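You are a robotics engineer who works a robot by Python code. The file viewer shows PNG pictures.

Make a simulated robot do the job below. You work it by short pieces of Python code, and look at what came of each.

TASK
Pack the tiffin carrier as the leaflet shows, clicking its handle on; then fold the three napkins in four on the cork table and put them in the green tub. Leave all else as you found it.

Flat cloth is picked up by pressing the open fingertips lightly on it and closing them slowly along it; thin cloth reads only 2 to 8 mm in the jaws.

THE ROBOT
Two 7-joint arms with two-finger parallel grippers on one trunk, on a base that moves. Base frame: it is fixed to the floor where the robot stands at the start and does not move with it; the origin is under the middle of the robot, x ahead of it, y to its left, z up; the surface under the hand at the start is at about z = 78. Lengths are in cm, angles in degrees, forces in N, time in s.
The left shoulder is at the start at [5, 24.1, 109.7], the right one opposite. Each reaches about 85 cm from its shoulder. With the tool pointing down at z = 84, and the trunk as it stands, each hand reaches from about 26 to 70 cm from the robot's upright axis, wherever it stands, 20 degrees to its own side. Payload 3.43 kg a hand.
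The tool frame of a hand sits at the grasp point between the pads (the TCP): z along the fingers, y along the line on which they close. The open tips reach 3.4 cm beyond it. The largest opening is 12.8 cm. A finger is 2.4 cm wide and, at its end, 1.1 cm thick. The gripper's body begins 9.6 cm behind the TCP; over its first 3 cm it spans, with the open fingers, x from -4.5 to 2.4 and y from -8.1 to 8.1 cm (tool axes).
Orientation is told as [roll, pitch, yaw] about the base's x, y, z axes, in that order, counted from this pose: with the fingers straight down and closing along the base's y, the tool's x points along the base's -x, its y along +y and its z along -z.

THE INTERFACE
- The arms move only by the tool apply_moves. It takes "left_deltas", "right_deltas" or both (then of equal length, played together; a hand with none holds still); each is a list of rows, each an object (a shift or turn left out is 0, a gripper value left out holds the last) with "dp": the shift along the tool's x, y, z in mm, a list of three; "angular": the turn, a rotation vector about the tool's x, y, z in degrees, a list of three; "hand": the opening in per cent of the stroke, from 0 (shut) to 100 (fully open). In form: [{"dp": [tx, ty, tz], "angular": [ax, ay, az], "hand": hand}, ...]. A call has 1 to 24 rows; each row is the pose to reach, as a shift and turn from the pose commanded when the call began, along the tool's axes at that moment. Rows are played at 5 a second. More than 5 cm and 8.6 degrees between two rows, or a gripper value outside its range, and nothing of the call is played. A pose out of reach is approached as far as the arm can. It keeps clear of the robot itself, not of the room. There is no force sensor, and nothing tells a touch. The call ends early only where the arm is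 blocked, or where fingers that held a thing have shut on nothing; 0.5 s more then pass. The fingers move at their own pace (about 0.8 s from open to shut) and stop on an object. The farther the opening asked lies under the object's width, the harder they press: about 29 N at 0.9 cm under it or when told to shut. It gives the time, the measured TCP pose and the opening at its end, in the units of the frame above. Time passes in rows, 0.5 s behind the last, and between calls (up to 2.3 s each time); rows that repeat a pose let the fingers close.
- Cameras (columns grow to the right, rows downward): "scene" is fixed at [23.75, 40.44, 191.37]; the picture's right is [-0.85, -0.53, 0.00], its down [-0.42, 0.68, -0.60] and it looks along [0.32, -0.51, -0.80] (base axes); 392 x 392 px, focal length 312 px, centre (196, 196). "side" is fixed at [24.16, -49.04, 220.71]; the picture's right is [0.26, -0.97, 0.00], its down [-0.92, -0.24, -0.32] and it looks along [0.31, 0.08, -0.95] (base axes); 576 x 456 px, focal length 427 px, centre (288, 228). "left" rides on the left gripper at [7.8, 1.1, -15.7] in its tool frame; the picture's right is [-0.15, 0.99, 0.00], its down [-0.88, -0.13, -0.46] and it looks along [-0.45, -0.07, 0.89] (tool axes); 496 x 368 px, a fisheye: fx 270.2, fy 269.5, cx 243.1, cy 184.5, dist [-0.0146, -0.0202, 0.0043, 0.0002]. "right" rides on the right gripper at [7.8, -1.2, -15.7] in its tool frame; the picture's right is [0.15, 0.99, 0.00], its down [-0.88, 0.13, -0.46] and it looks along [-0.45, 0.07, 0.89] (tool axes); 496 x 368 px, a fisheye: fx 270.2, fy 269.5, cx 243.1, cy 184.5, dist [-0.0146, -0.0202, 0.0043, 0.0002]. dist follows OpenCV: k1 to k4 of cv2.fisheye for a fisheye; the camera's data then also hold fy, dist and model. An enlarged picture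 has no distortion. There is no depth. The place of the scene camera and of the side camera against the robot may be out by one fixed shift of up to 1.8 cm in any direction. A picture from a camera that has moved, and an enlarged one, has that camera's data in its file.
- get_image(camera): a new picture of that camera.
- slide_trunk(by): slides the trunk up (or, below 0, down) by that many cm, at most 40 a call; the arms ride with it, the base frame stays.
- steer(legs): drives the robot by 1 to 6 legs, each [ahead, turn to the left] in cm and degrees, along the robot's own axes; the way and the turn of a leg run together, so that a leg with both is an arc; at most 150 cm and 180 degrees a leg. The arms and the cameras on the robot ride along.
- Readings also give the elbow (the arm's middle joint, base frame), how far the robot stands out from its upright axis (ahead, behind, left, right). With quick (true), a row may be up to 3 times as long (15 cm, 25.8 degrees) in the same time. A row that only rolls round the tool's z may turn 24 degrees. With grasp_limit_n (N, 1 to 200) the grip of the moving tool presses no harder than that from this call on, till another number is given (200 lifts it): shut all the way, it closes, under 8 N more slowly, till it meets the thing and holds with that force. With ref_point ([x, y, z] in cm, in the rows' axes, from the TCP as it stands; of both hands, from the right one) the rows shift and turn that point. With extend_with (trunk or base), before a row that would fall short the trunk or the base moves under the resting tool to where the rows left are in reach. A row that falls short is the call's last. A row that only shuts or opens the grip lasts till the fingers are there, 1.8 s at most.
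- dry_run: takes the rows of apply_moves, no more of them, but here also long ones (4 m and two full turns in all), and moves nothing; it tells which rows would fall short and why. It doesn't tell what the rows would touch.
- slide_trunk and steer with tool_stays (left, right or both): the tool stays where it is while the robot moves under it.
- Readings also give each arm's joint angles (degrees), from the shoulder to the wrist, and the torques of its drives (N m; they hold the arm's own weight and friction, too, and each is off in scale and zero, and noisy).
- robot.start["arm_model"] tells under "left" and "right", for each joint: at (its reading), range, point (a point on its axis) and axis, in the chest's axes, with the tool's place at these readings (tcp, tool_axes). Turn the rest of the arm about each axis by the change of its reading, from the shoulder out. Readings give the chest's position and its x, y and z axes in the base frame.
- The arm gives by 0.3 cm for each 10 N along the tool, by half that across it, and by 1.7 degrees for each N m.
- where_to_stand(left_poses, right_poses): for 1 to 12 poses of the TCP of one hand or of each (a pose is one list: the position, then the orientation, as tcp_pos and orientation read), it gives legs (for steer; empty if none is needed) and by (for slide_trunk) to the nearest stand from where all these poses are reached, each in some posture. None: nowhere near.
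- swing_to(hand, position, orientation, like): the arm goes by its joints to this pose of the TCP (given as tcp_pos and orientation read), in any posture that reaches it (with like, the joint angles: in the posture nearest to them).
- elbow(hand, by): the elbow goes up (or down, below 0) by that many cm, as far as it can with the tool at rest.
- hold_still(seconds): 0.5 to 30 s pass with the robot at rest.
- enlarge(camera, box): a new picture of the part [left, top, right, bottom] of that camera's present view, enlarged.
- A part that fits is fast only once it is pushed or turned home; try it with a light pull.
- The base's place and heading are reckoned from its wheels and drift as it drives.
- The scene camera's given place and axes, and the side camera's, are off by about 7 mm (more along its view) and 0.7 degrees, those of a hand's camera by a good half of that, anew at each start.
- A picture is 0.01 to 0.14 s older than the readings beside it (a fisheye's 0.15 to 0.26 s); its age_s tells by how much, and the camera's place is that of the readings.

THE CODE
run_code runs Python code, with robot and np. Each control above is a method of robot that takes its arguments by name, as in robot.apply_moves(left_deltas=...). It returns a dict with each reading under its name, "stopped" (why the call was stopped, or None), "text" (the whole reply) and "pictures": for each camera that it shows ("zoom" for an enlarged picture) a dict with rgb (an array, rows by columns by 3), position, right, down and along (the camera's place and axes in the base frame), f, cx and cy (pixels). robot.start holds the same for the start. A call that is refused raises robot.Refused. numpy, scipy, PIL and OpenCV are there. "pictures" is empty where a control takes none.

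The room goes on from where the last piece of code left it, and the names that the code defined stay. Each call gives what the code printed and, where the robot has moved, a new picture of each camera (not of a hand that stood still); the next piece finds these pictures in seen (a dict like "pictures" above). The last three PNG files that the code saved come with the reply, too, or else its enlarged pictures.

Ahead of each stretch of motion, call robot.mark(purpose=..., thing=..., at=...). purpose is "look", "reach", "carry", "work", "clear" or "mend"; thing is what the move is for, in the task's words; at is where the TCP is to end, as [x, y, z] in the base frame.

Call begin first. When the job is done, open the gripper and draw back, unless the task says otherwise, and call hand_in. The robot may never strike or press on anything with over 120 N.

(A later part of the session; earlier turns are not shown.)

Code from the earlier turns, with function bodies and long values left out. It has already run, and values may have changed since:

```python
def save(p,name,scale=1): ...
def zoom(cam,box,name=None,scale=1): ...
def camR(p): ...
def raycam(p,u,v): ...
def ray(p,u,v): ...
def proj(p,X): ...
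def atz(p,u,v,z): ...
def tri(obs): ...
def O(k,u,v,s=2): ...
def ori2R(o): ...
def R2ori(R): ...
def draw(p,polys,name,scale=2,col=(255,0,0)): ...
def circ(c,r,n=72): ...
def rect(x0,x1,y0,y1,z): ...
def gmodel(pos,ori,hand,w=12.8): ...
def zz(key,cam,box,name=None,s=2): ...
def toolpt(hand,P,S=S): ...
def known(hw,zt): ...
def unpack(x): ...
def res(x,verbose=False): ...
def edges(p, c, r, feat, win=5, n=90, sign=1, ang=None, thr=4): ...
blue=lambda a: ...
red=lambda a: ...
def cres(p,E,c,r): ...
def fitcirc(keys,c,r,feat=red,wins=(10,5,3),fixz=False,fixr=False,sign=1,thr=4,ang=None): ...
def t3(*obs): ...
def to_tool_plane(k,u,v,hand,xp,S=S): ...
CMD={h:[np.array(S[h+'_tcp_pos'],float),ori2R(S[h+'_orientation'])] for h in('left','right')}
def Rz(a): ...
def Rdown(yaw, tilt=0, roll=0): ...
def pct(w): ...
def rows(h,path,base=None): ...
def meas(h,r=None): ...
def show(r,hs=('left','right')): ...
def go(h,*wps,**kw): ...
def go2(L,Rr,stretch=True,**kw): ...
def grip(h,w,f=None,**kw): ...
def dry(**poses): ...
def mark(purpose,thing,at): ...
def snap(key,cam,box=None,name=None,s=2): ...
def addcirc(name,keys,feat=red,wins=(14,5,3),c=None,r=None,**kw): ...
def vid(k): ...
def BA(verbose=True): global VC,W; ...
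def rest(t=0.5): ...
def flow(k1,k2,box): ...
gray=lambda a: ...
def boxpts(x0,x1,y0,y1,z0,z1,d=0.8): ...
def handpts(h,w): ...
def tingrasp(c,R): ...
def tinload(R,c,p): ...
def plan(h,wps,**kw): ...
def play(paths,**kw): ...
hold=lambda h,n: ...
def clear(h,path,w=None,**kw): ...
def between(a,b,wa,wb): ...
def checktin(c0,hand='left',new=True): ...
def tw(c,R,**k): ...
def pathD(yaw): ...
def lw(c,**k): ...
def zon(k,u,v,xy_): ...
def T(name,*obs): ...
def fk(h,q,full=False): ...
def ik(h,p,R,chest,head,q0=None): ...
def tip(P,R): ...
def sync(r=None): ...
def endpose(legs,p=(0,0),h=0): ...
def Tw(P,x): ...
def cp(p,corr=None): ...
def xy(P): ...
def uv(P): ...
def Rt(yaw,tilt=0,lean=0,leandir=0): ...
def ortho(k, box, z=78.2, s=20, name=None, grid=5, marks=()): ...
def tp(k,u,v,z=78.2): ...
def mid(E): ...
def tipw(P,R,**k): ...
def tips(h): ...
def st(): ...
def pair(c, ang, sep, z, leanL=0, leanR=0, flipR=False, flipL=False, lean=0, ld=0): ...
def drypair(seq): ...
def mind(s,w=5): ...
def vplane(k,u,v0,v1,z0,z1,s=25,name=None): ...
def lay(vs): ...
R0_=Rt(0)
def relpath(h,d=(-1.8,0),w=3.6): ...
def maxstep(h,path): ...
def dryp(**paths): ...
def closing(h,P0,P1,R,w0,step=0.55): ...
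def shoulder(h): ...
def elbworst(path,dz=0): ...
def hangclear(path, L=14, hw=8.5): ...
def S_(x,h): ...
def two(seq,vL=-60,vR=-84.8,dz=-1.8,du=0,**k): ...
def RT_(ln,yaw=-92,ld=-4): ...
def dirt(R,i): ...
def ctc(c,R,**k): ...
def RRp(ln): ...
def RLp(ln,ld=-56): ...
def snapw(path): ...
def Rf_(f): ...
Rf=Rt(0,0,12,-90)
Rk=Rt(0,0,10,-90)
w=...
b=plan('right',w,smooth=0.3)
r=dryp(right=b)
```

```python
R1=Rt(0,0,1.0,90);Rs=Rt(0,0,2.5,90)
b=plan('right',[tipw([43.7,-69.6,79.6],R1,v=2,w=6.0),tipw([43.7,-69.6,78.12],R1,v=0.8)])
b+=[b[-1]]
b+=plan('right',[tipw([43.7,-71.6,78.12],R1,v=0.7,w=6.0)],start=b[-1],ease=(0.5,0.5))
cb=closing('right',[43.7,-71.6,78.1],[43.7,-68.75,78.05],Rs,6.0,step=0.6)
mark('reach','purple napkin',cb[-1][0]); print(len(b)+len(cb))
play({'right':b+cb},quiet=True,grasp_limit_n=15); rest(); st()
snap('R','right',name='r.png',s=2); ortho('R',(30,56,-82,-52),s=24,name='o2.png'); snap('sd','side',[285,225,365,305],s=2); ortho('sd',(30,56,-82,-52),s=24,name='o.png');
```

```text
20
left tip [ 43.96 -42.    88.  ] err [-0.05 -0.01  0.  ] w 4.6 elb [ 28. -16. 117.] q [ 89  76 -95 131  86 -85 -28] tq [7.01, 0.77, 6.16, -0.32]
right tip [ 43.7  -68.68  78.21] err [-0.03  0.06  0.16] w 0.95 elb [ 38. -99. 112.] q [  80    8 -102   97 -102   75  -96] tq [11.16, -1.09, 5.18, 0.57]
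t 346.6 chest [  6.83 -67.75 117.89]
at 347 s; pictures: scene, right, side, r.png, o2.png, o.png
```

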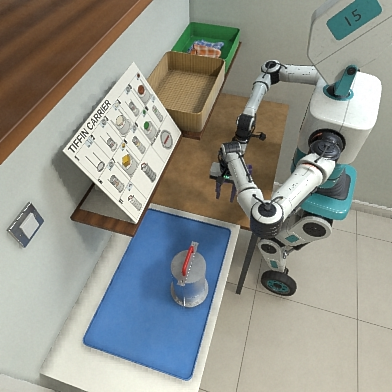

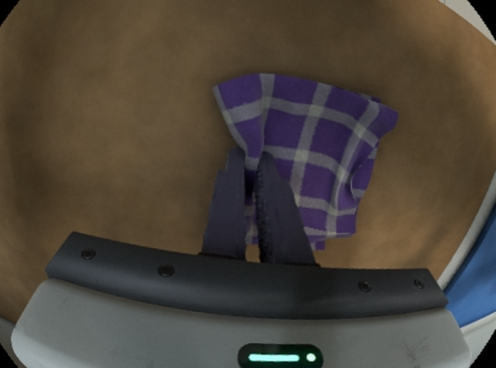

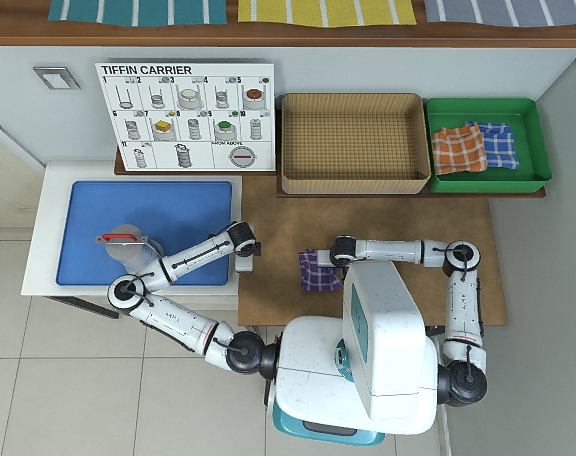

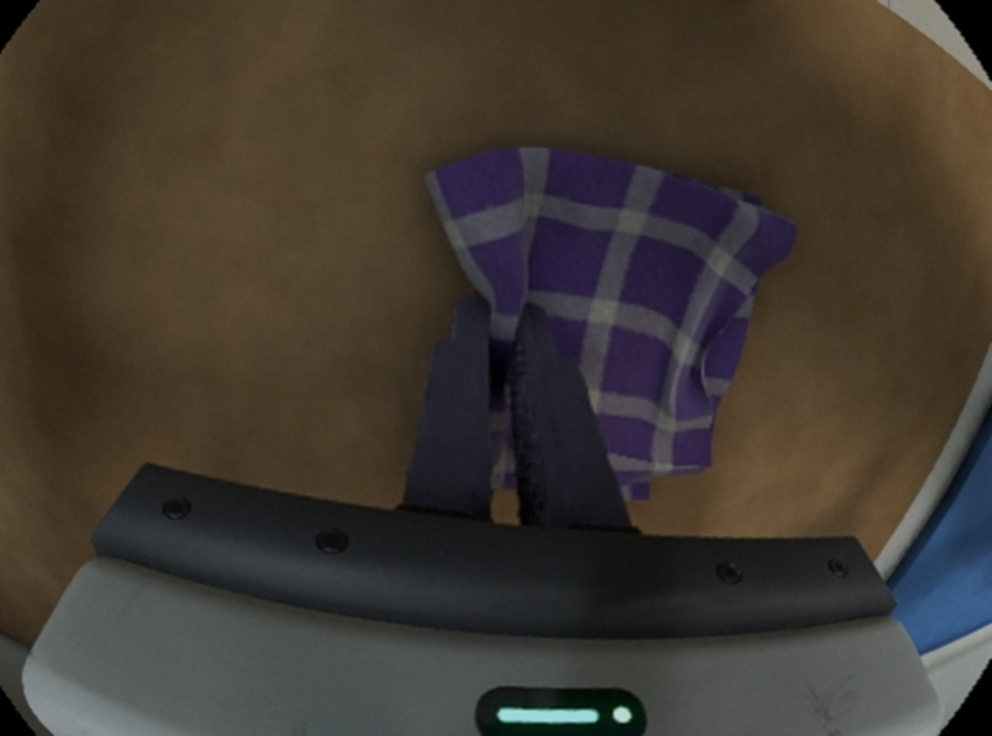

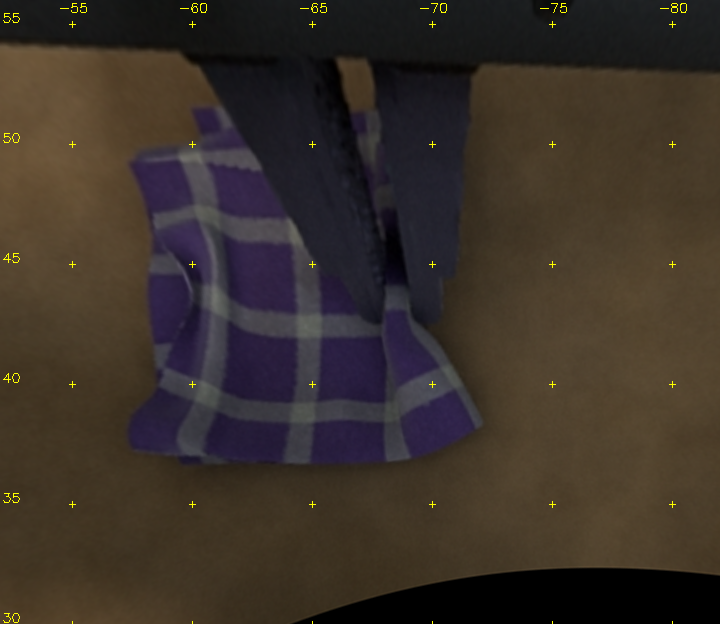

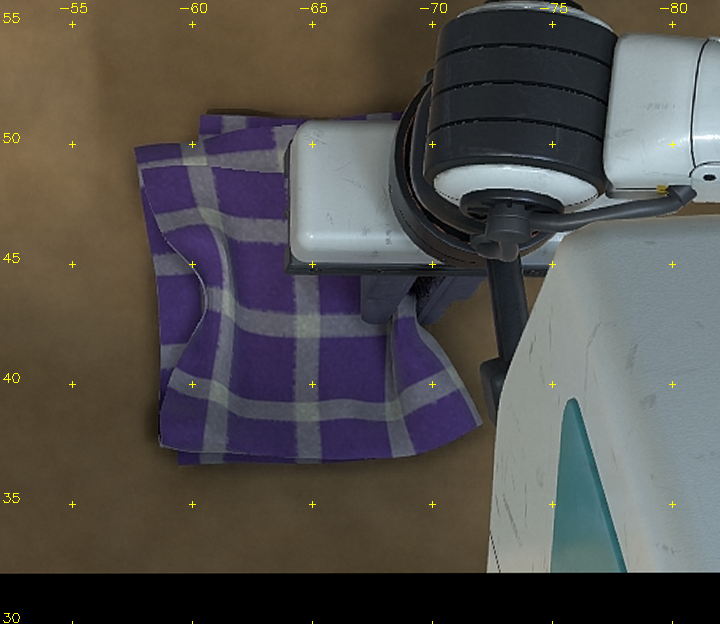

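```python
def RT_(ln,yaw=-94,ld=-12): return Rt(yaw,0,ln,ld)
w1=[tipw([43.7,-67.6,83],R0_,v=2.2),tipw([43.7,-68.5,90],Rt(-6),v=3),tipw([44,-76,112],Rt(-44,0,15,-6)),tipw([47,-88,128],Rt(-80,0,35,-10)),tipw([56,-105,134],RT_(45))]
b=plan('right',w1,ease=(1.5,3)); print(len(b)); maxstep('right',b); clear('right',b); hangclear(b,L=12.5,hw=8); elbworst(b); r=dryp(right=b)
if 'every' in r['text']:
    mark('carry','purple napkin',tipw([68.5,-113.2,115.5],RT_(32))['p']); play({'right':b},quiet=True); rest(); st()
    snap('R','right',name='r.png',s=2); snap('sc','scene',[170,0,280,110],name='sc.png',s=2); snap('sd','side',[416,80,576,230],name='sd.png',s=2)
```

```text
22
right max step cm/deg/offaxis [4.4 7.8 3.9]
right 22 {'shelf2': (7.7, 1), 'basket': (8.0, 2)}
cloth {'shelf2': (5.8, 9), 'basket': (2.2, 18), 'tubF': (3.0, 19), 'tubL': (3.3, 18)}
reach/elbow worst v [(44, -99), (43, -99), (43, -98), (43, -98), (43, -99), (41, -100), (40, -101), (39, -103), (38, -104), (38, -105), (39, -106), (38, -107), (38, -109), (39, -110), (39, -111), (40, -112), (41, -113), (42, -115), (44, -116), (45, -116), (46, -116), (46, -116)]
every row is in reach
left tip [ 44.   -42.    87.98] err [-0.02  0.   -0.02] w 4.6 elb [ 28. -16. 117.] q [ 89  76 -95 131  86 -86 -28] tq [7.25, 0.68, 5.98, -0.29]
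right tip [  55.96 -105.    133.95] err [-0.04 -0.   -0.05] w 0.23 elb [  20. -116.  133.] q [137  50 -85  89 -92  98 -56] tq [9.92, -4.91, 4.86, -1.97]
t 352.0 chest [  6.87 -67.74 117.7 ]
at 353 s; pictures: scene, right, side, r.png, sc.png, sd.png
```

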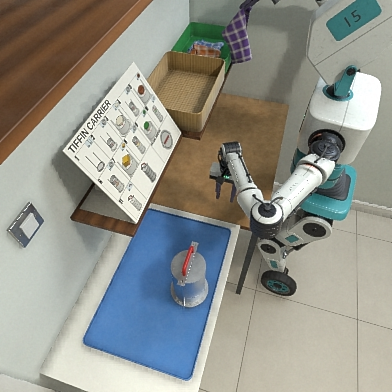

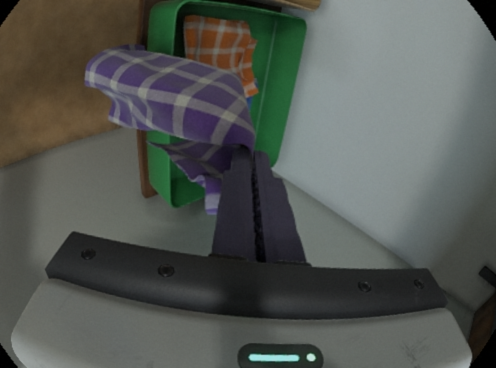

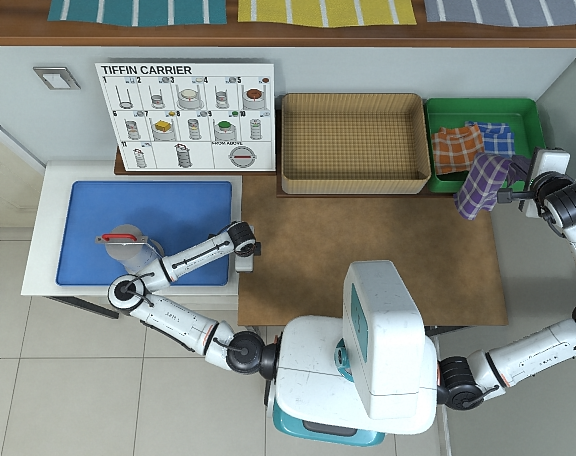

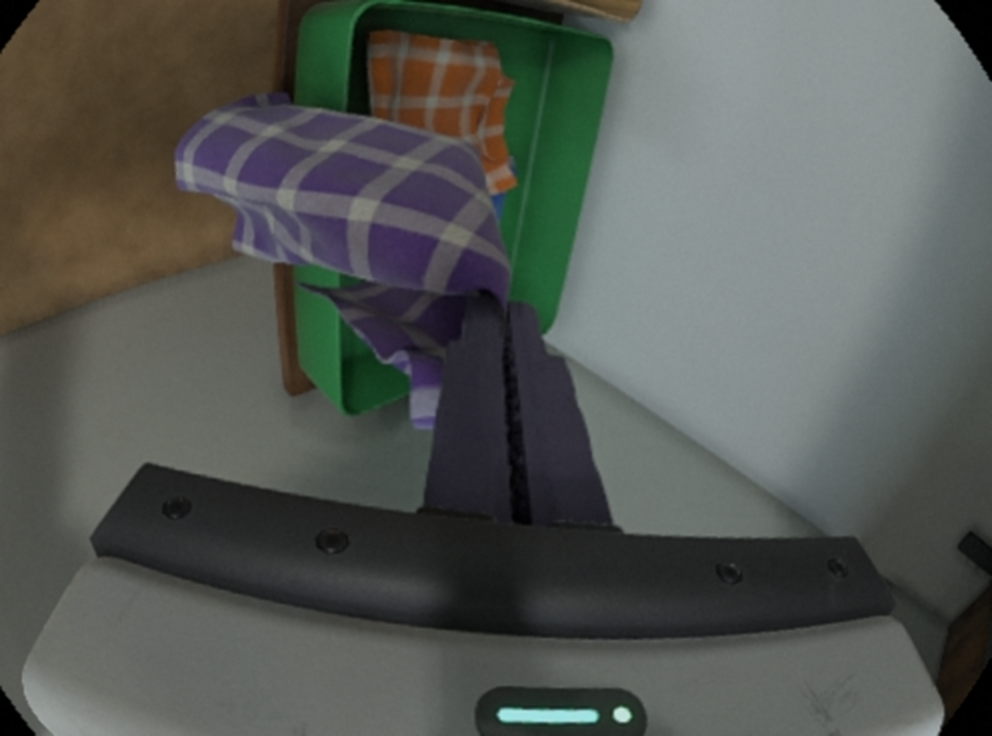

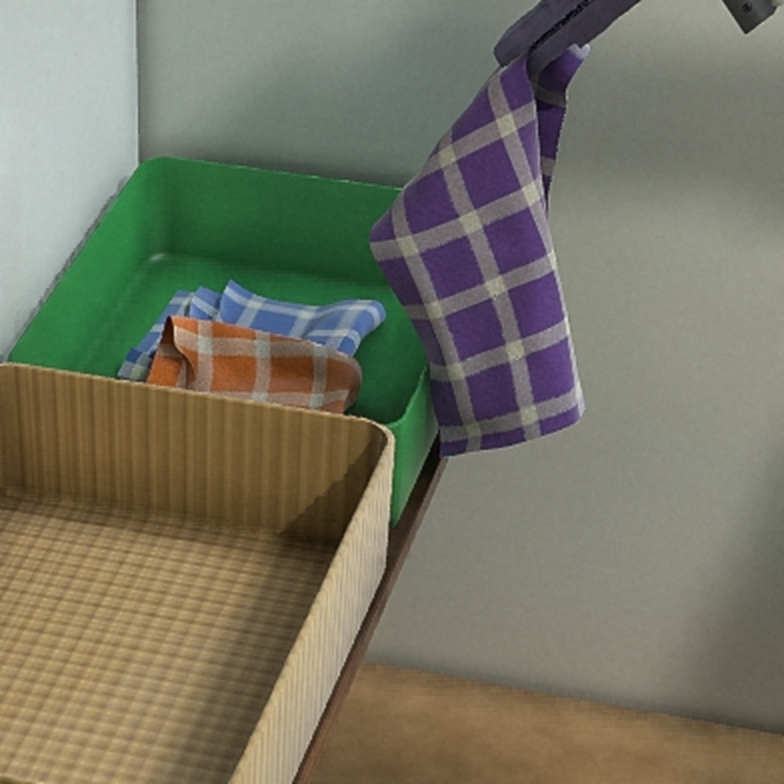

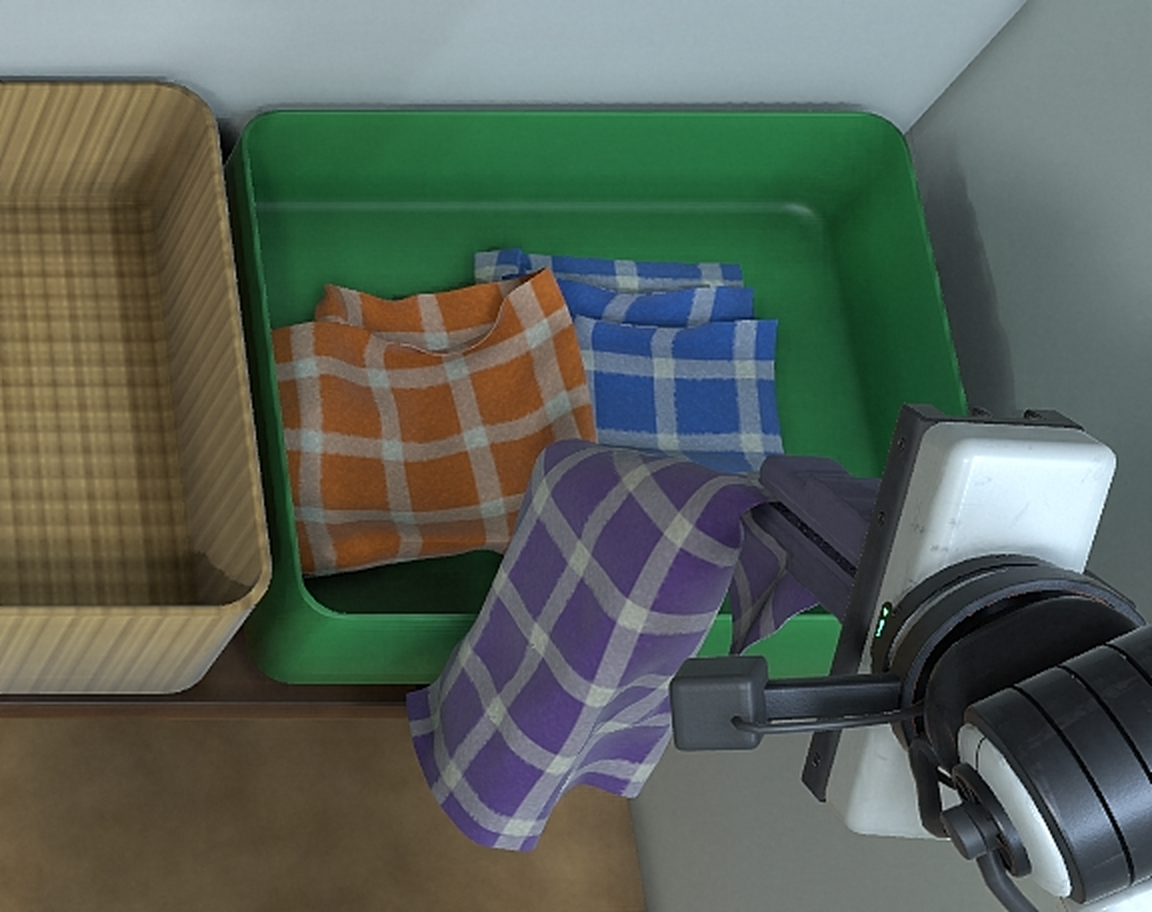

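```python
for obs in ([('sd',409,693),('sc',445,457),('R',287,95)],[('sd',535,850),('sc',583,410),('R',178,187)],[('sd',553,443),('sc',371,237),('R',470,148)],[('sd',637,797),('R',234,247)],[('sd',737,653),('R',301,285)]):
    o=t3(*obs); print(uv(o[0]),o[1])
snap('Rz','right',[70,30,290,230],name='r.png',s=2); snap('sc2','scene',[210,0,270,70],name='sc.png',s=2); snap('sd2','side',[445,140,545,225],name='sd.png',s=2);
```

```text
[ 56.65 -98.99 112.6 ] [0.21 0.25 0.23]
[  48.71 -102.95  114.72] [0.55 0.18 0.5 ]
[  62.47 -100.87  124.52] [0.18 0.16 0.34]
[  57.15 -115.05   99.14] [0.12 0.12]
[  81.96 -142.6    61.78] [0.07 0.07]
at 353 s; pictures: r.png, sc.png, sd.png
```

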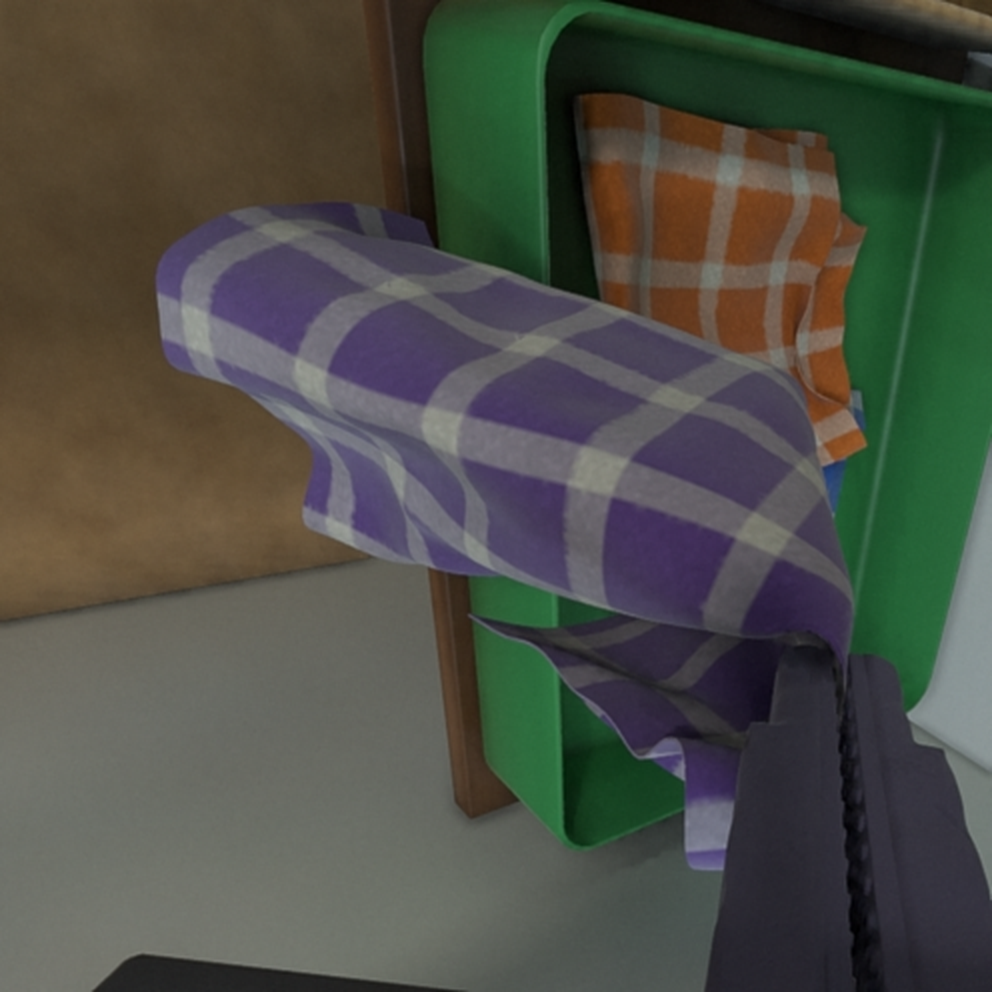

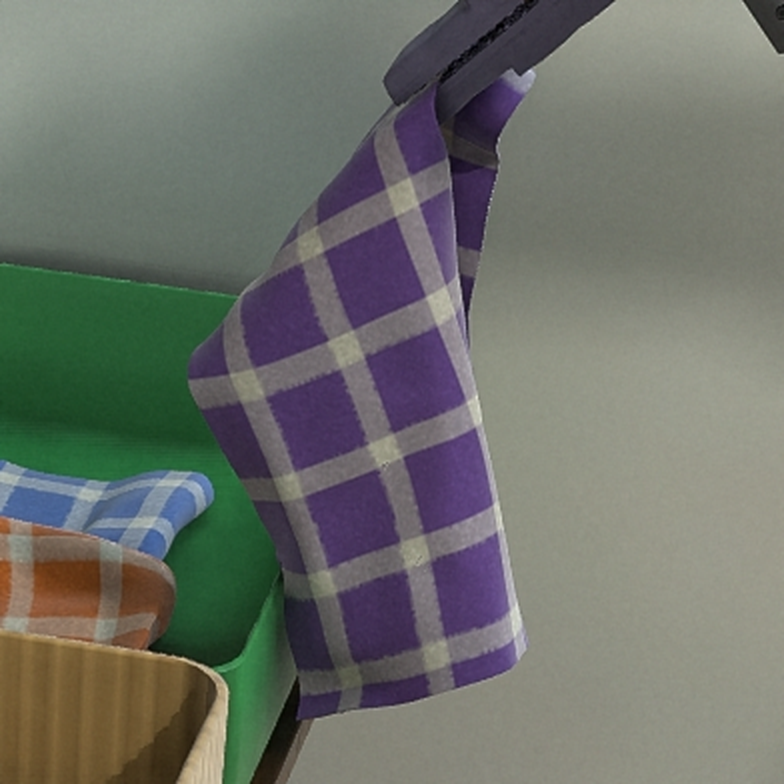

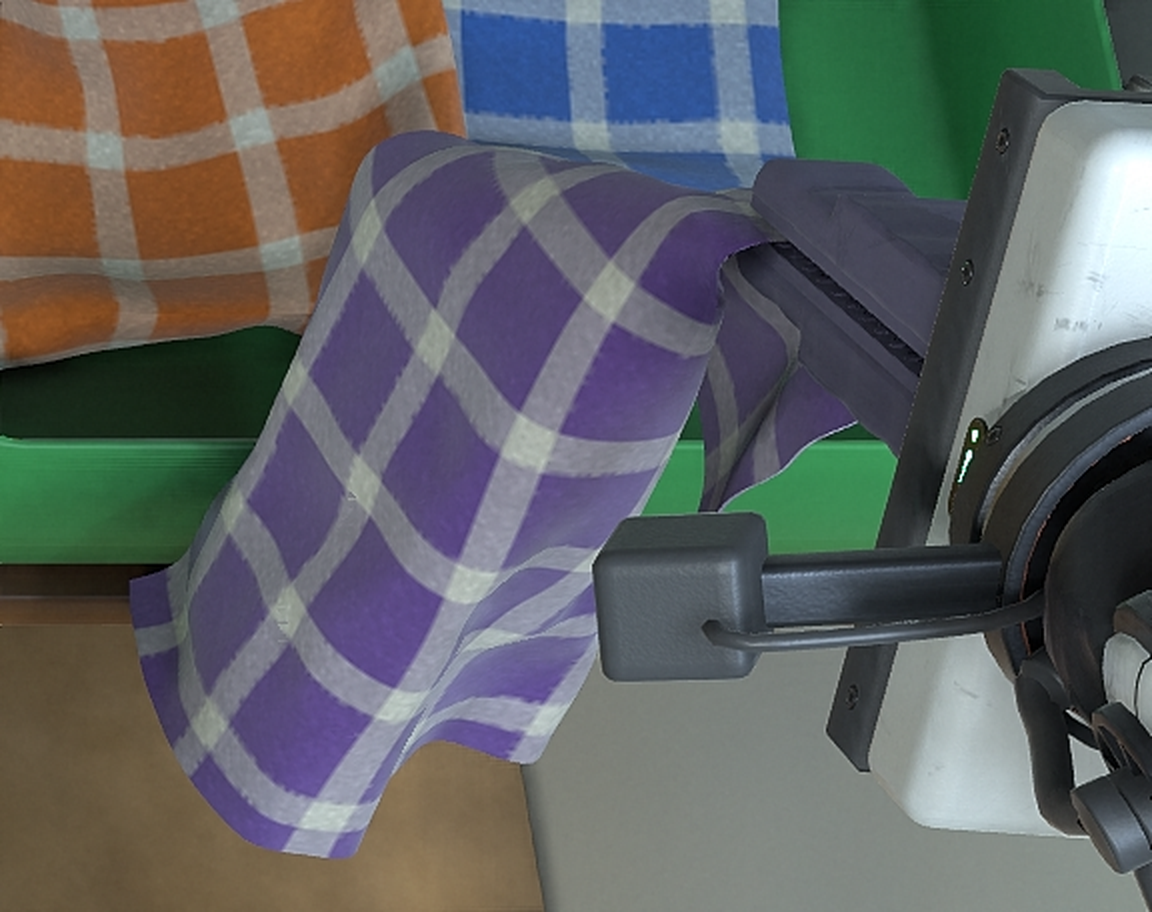

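```python
w1=[tipw([47,-99,133],Rt(-86,0,36,-10),v=3.5),tipw([43,-82,122],Rt(-50,0,17,-6)),tipw([39,-72,106],R0_)]
b=plan('right',w1,ease=(1.5,3)); print(len(b)); maxstep('right',b); clear('right',b); elbworst(b); between([CMD['left']+[0]],b,4.6,0); r=dryp(right=b)
if 'every' in r['text']:
    mark('mend','purple napkin',b[-1][0]); play({'right':b},quiet=True); rest(1.0); st()
    snap('R','right',name='r.png',s=2); snap('sc','scene',[205,85,305,185],name='sc.png',s=2); snap('sd','side',[285,215,425,325],name='sd.png',s=2)
```

```text
17
right max step cm/deg/offaxis [3.9 7.9 3.8]
right 17 {}
reach/elbow worst v [(46, -116), (45, -116), (44, -116), (43, -116), (43, -115), (42, -114), (42, -112), (41, -110), (41, -109), (41, -108), (40, -108), (39, -107), (39, -106), (39, -105), (39, -103), (40, -103), (40, -102)]
hands [52. 51. 50. 48. 46. 43. 40. 36. 33. 30. 28. 25. 23. 21. 20. 19. 18.]
every row is in reach
left tip [ 44.   -42.    87.98] err [-0.02  0.   -0.02] w 4.6 elb [ 28. -16. 117.] q [ 89  76 -95 131  86 -85 -28] tq [7.61, 0.58, 5.99, -0.54]
right tip [ 38.99 -71.97 105.99] err [-0.03  0.02 -0.01] w 0.23 elb [  35. -102.  131.] q [115  14 -86 107 -64  93 -93] tq [11.52, 1.11, 5.99, -2.76]
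t 357.6 chest [  6.86 -67.75 117.81]
at 358 s; pictures: scene, right, side, r.png, sc.png, sd.png
```

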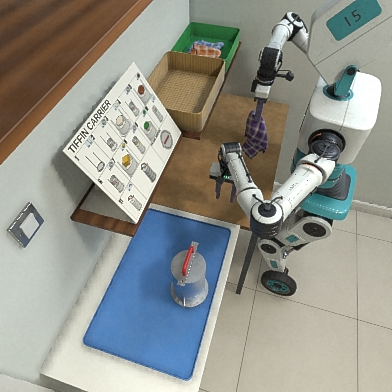

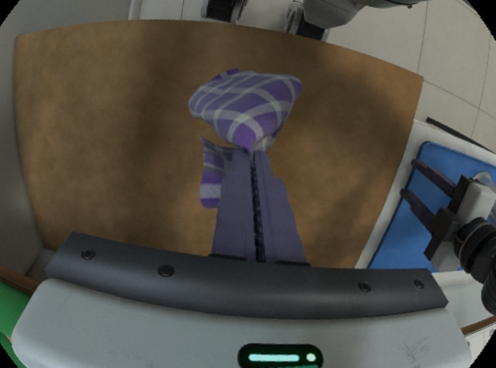

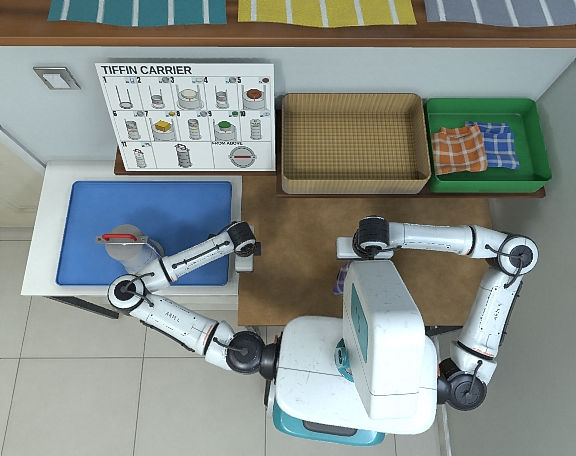

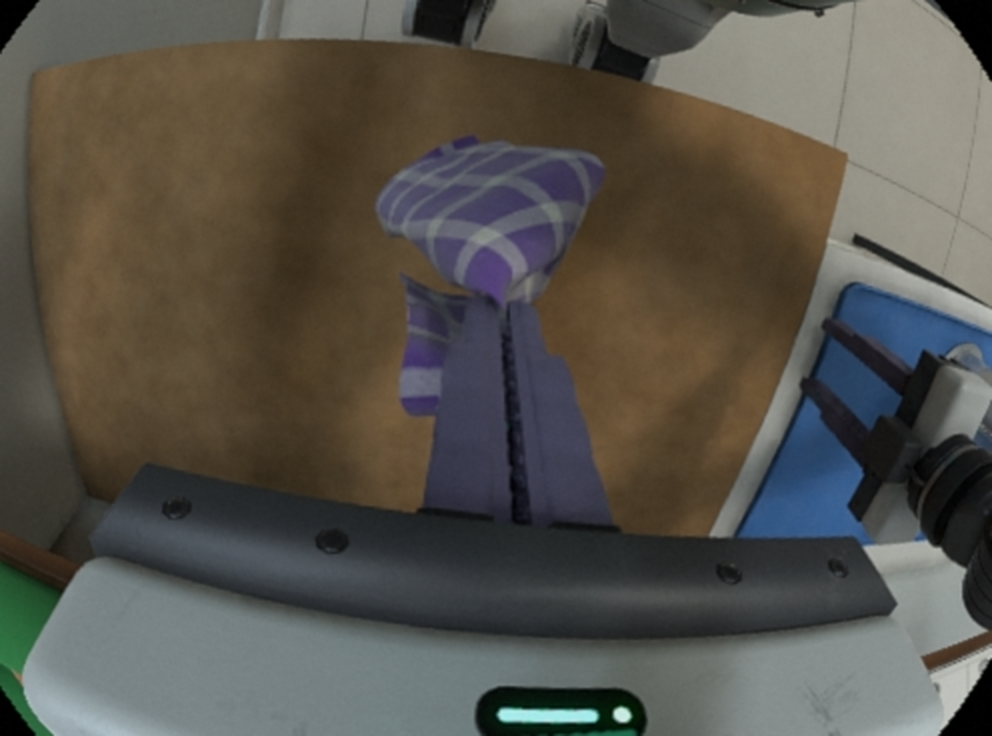

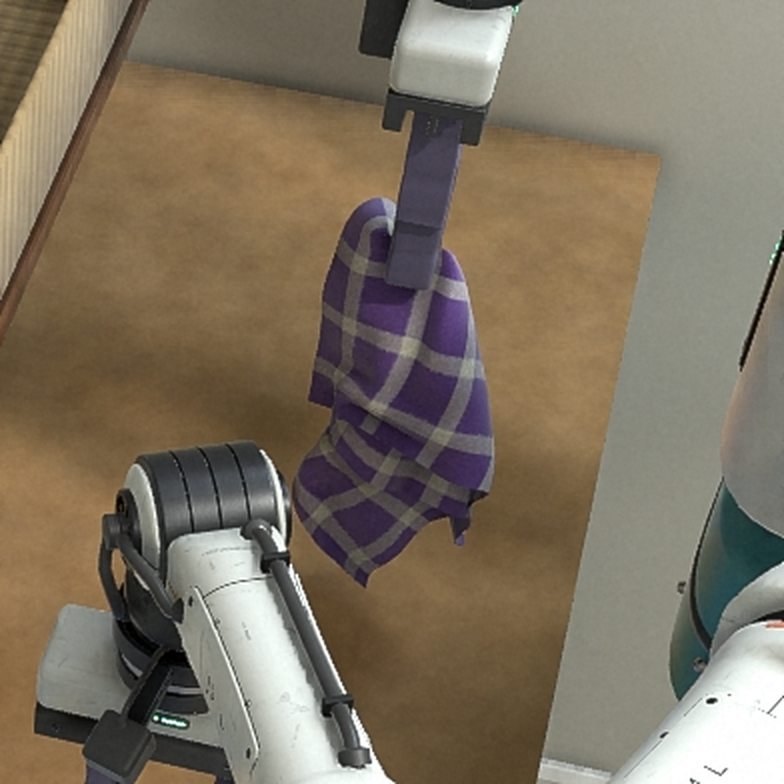

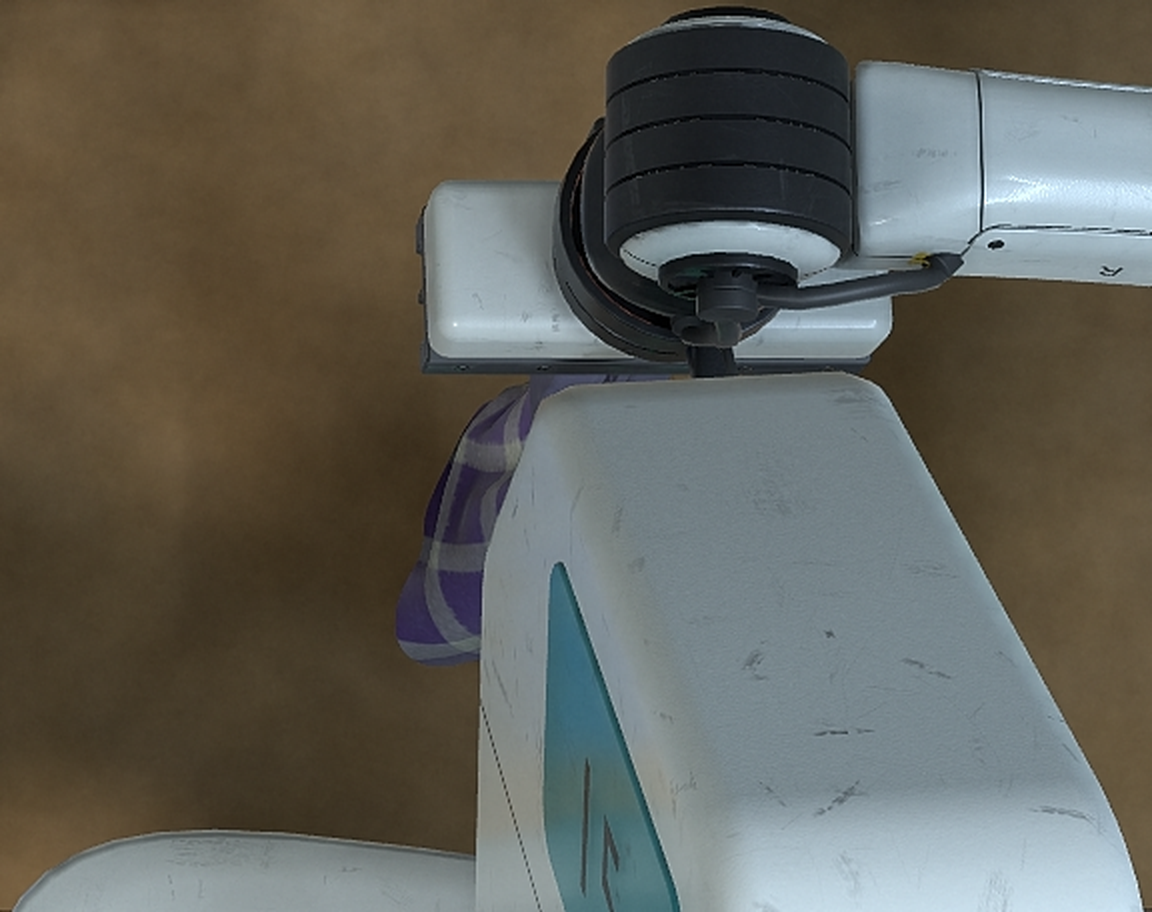

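```python
from PIL import Image
ims=[]
for c in ['scene','side','left','right']:
    r=robot.get_image(camera=c)
    p=r['pictures'][c]
    ims.append(p['rgb'])
print(r['text'])
W=max(i.shape[1] for i in ims); H=max(i.shape[0] for i in ims)
can=np.zeros((2*H,2*W,3),np.uint8)
for k,i in enumerate(ims):
    can[(k//2)*H:(k//2)*H+i.shape[0],(k%2)*W:(k%2)*W+i.shape[1]]=i
Image.fromarray(can).save('all.png')
```

```text
taken
at 358 s; pictures: all.png
```

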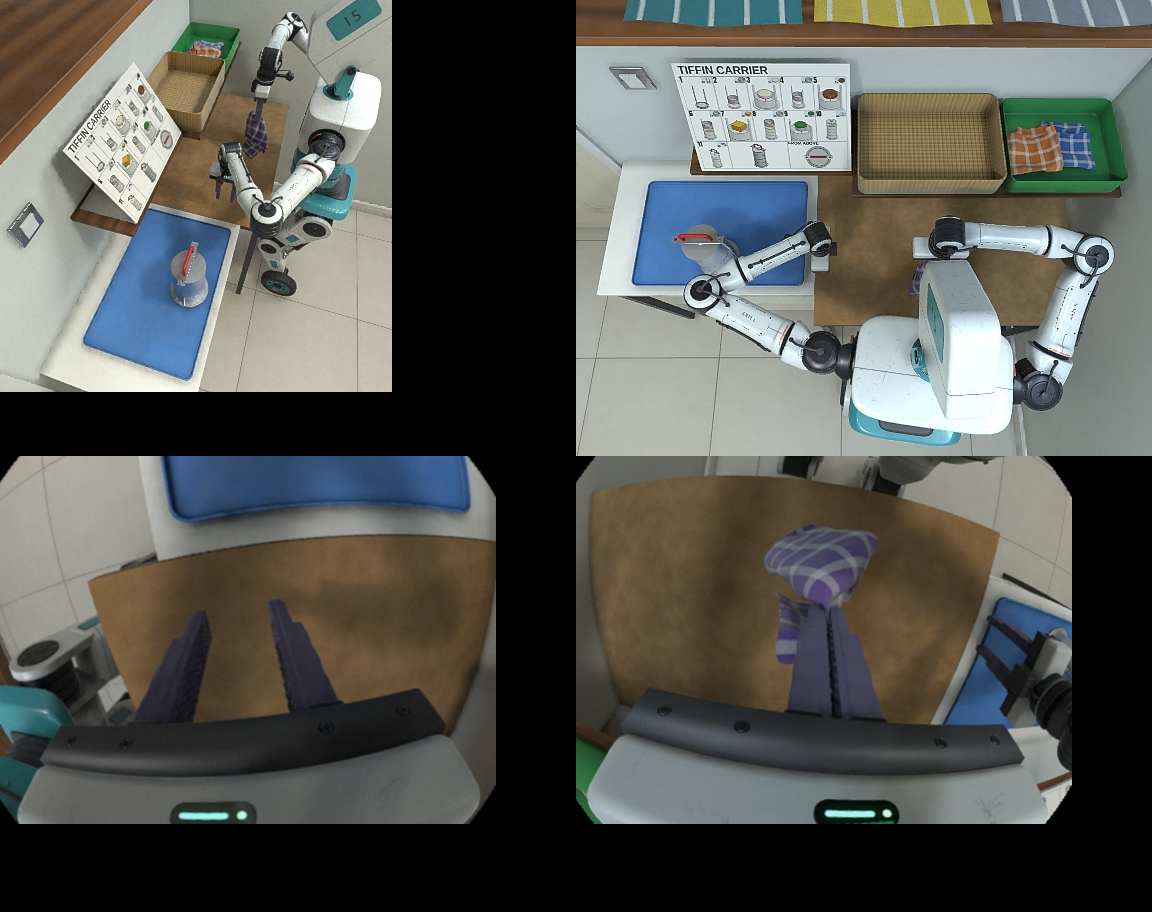

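```python
snap('sc','scene',[225,95,290,160],'sc.png',2)
snap('rc','right',[150,40,350,240],'rc.png',2)
snap('sd','side',[310,235,390,315],'sd.png',2)
st()
```

```text
left tip [ 44.   -42.    87.98] err [-0.02  0.   -0.02] w 4.6 elb [ 28. -16. 117.] q [ 89  76 -95 131  86 -85 -28] tq [7.61, 0.58, 5.99, -0.54]
right tip [ 38.99 -71.97 105.99] err [-0.03  0.02 -0.01] w 0.23 elb [  35. -102.  131.] q [115  14 -86 107 -64  93 -93] tq [11.52, 1.11, 5.99, -2.76]
t 357.6 chest [  6.86 -67.75 117.81]
at 358 s; pictures: sc.png, rc.png, sd.png
```

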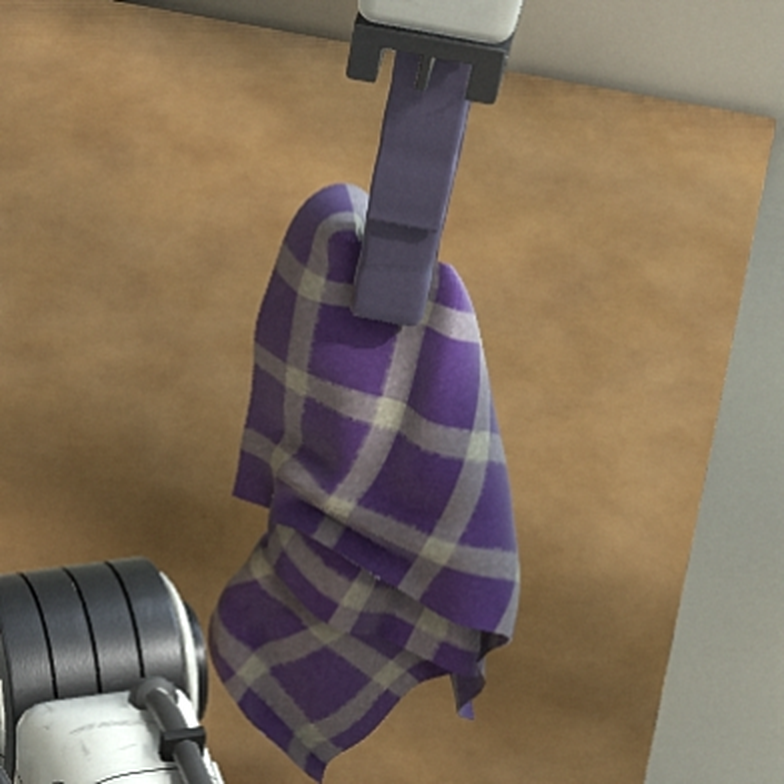

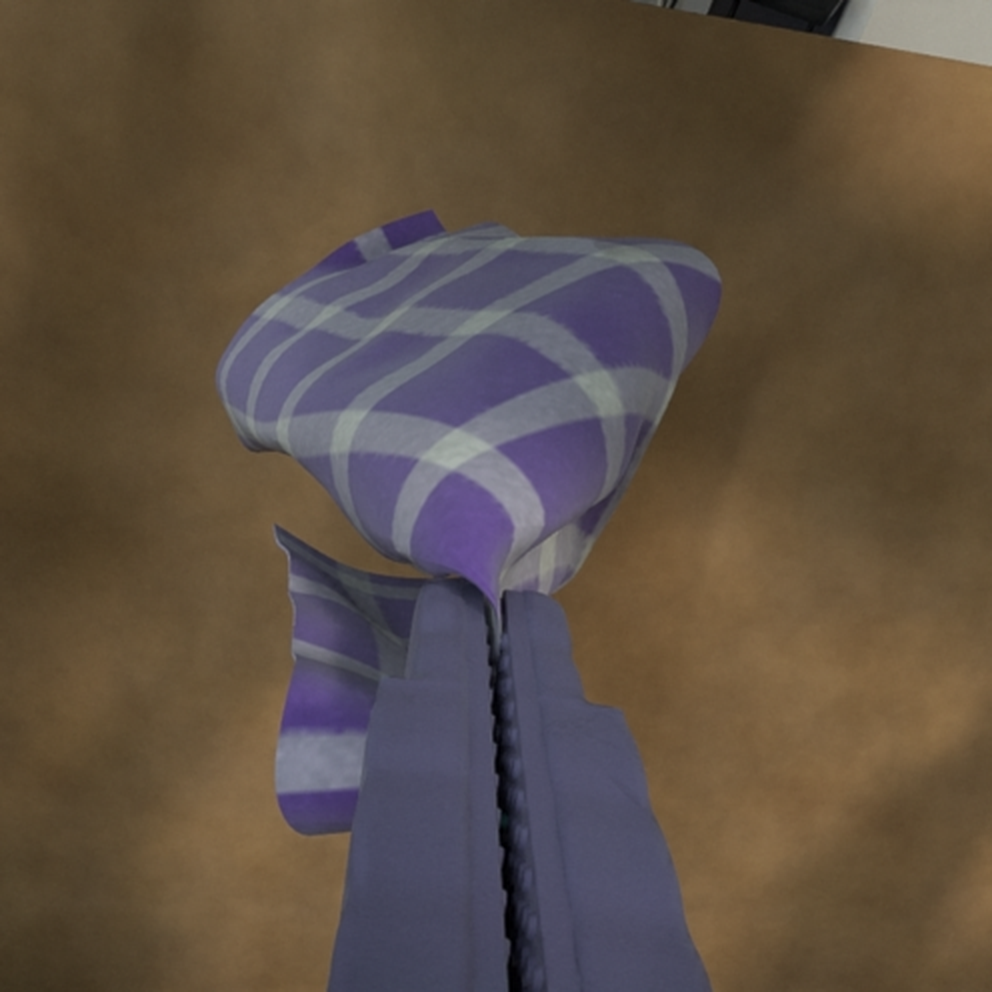

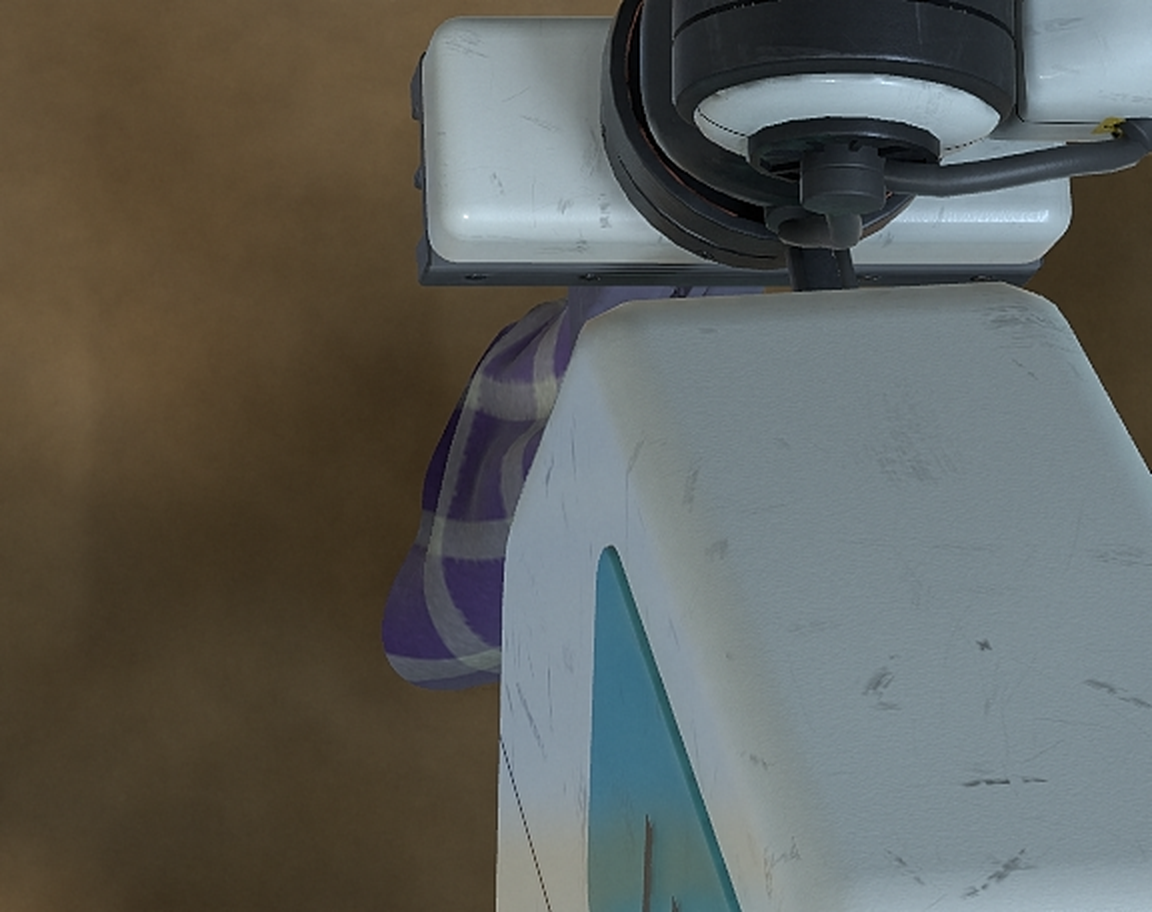

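```python
for nm,a,b in [('B',(472,718),(435,210)),('B2',(510,637),(435,210)),('B3',(510,637),(495,223)),('C',(235,497),(275,525)),('C2',(235,497),(285,825)),('lobe',(510,637),(720,280))]:
    o=t3(('sc',)+a,('rc',)+b); print(nm,uv(o[0]).round(1),o[1])
for z in (80,82,84,86,88,90,94): print(z,tp('sc',322,780,z).round(1),tp('sc',472,718,z).round(1),tp('sc',510,637,z).round(1),tp('sc',235,497,z).round(1))
snap('sc2','scene',[235,125,280,170],'sc2.png',2)
```

```text
B [ 33.  -74.1  85.5] [0.03 0.03]
B2 [ 32.5 -74.   90. ] [0.21 0.21]
B3 [ 32.6 -72.4  91.6] [0.2 0.2]
C [ 43.1 -77.9  90.3] [0.7 0.7]
C2 [ 45.8 -74.5  96.5] [3.29 3.29]
lobe [ 32.6 -67.2  96.4] [0.28 0.28]
80 [ 38.2 -74.5  80. ] [ 33.  -79.7  80. ] [ 32.3 -84.8  80. ] [ 44.9 -89.9  80. ]
82 [ 38.1 -72.6  82. ] [ 33.  -77.7  82. ] [ 32.3 -82.7  82. ] [ 44.7 -87.6  82. ]
84 [ 38.  -70.6  84. ] [ 33.  -75.6  84. ] [ 32.3 -80.5  84. ] [ 44.5 -85.4  84. ]
86 [ 37.9 -68.6  86. ] [ 33.  -73.5  86. ] [ 32.3 -78.4  86. ] [ 44.3 -83.1  86. ]
88 [ 37.8 -66.7  88. ] [ 33.  -71.5  88. ] [ 32.3 -76.2  88. ] [ 44.  -80.9  88. ]
90 [ 37.7 -64.7  90. ] [ 33.  -69.4  90. ] [ 32.3 -74.1  90. ] [ 43.8 -78.6  90. ]
94 [ 37.5 -60.8  94. ] [ 33.  -65.3  94. ] [ 32.4 -69.7  94. ] [ 43.4 -74.1  94. ]
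at 358 s; pictures: sc2.png
```

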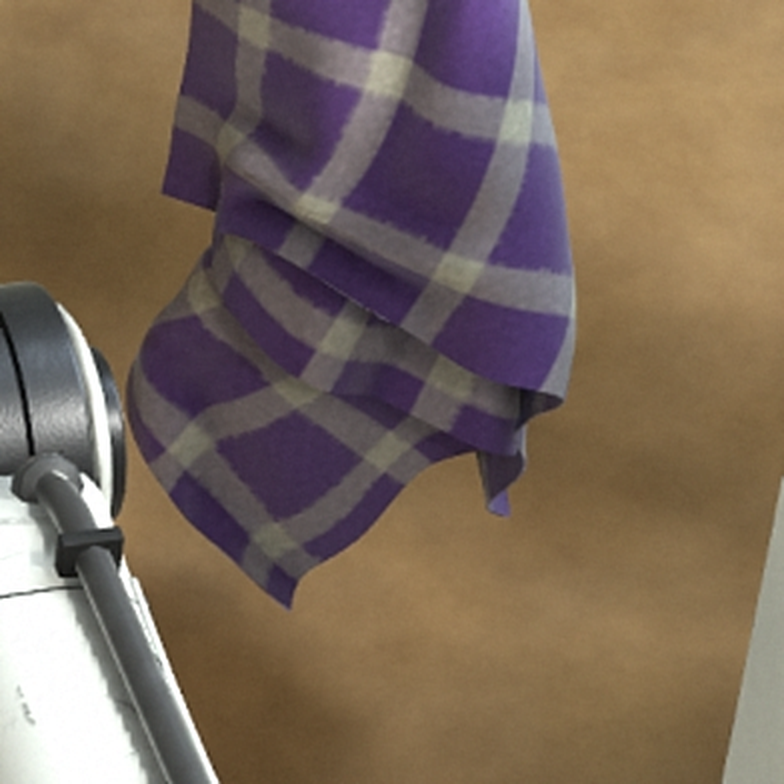

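```python
Ra=Rt(15)
pa=plan('right',[tipw([41.3,-73.8,102.3],Rt(10),v=2.2),tipw([43,-80.5,96.5],Ra,v=2.8),tipw([45,-88,89],Ra,v=2.8),tipw([46.6,-94,81.5],Ra,v=2.8)])
print(len(pa)); r=dryp(right=pa); clear('right',pa); elbworst(pa); maxstep('right',pa)
```

```text
15
every row is in reach
right 15 {'shelf2': (4.8, 14), 'basket': (5.5, 14), 'tubF': (5.6, 14), 'tubL': (5.8, 14)}
reach/elbow worst v [(39, -103), (39, -103), (39, -104), (38, -106), (37, -108), (37, -109), (36, -111), (36, -112), (36, -113), (37, -114), (37, -115), (37, -116), (38, -116), (39, -117), (39, -117)]
right max step cm/deg/offaxis [2.6 4.4 0. ]
at 358 s; pictures: scene, side
```

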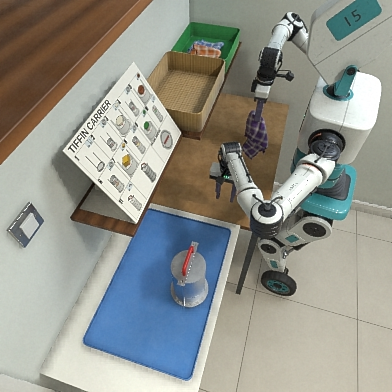

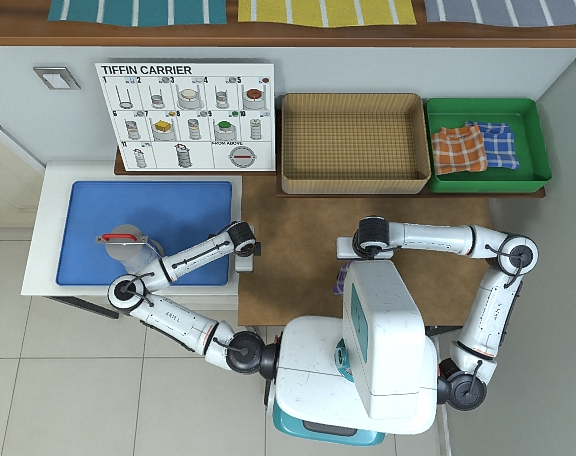

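```python
mark('mend','purple napkin',pa[-1][0])
play({'right':pa})
snap('sc','scene',[225,105,295,175],'sc.png',2)
snap('rc','right',None,'rc.png',2)
ortho('rc',(26,56,-104,-62),z=78.5,s=22,name='o.png');
```

```text
t 361.3 stopped: None chest [23.21, -63.47, 117.69]
right [68.35, -78.65, 84.89] [-0.1, -0.2, 29.7] w 0.23 err [ 0.    0.02 -0.01] [ 0.  -0.2 -0.2] 
   q [88.9, 46.8, -105.8, 108.2, -96.2, 74.4, -140.1] tq [11.57, -0.1, 6.05, 0.27, -0.18, -0.04, -0.14] elb [56.4, -105.0, 116.7]
at 361 s; pictures: scene, right, side, sc.png, rc.png, o.png
```

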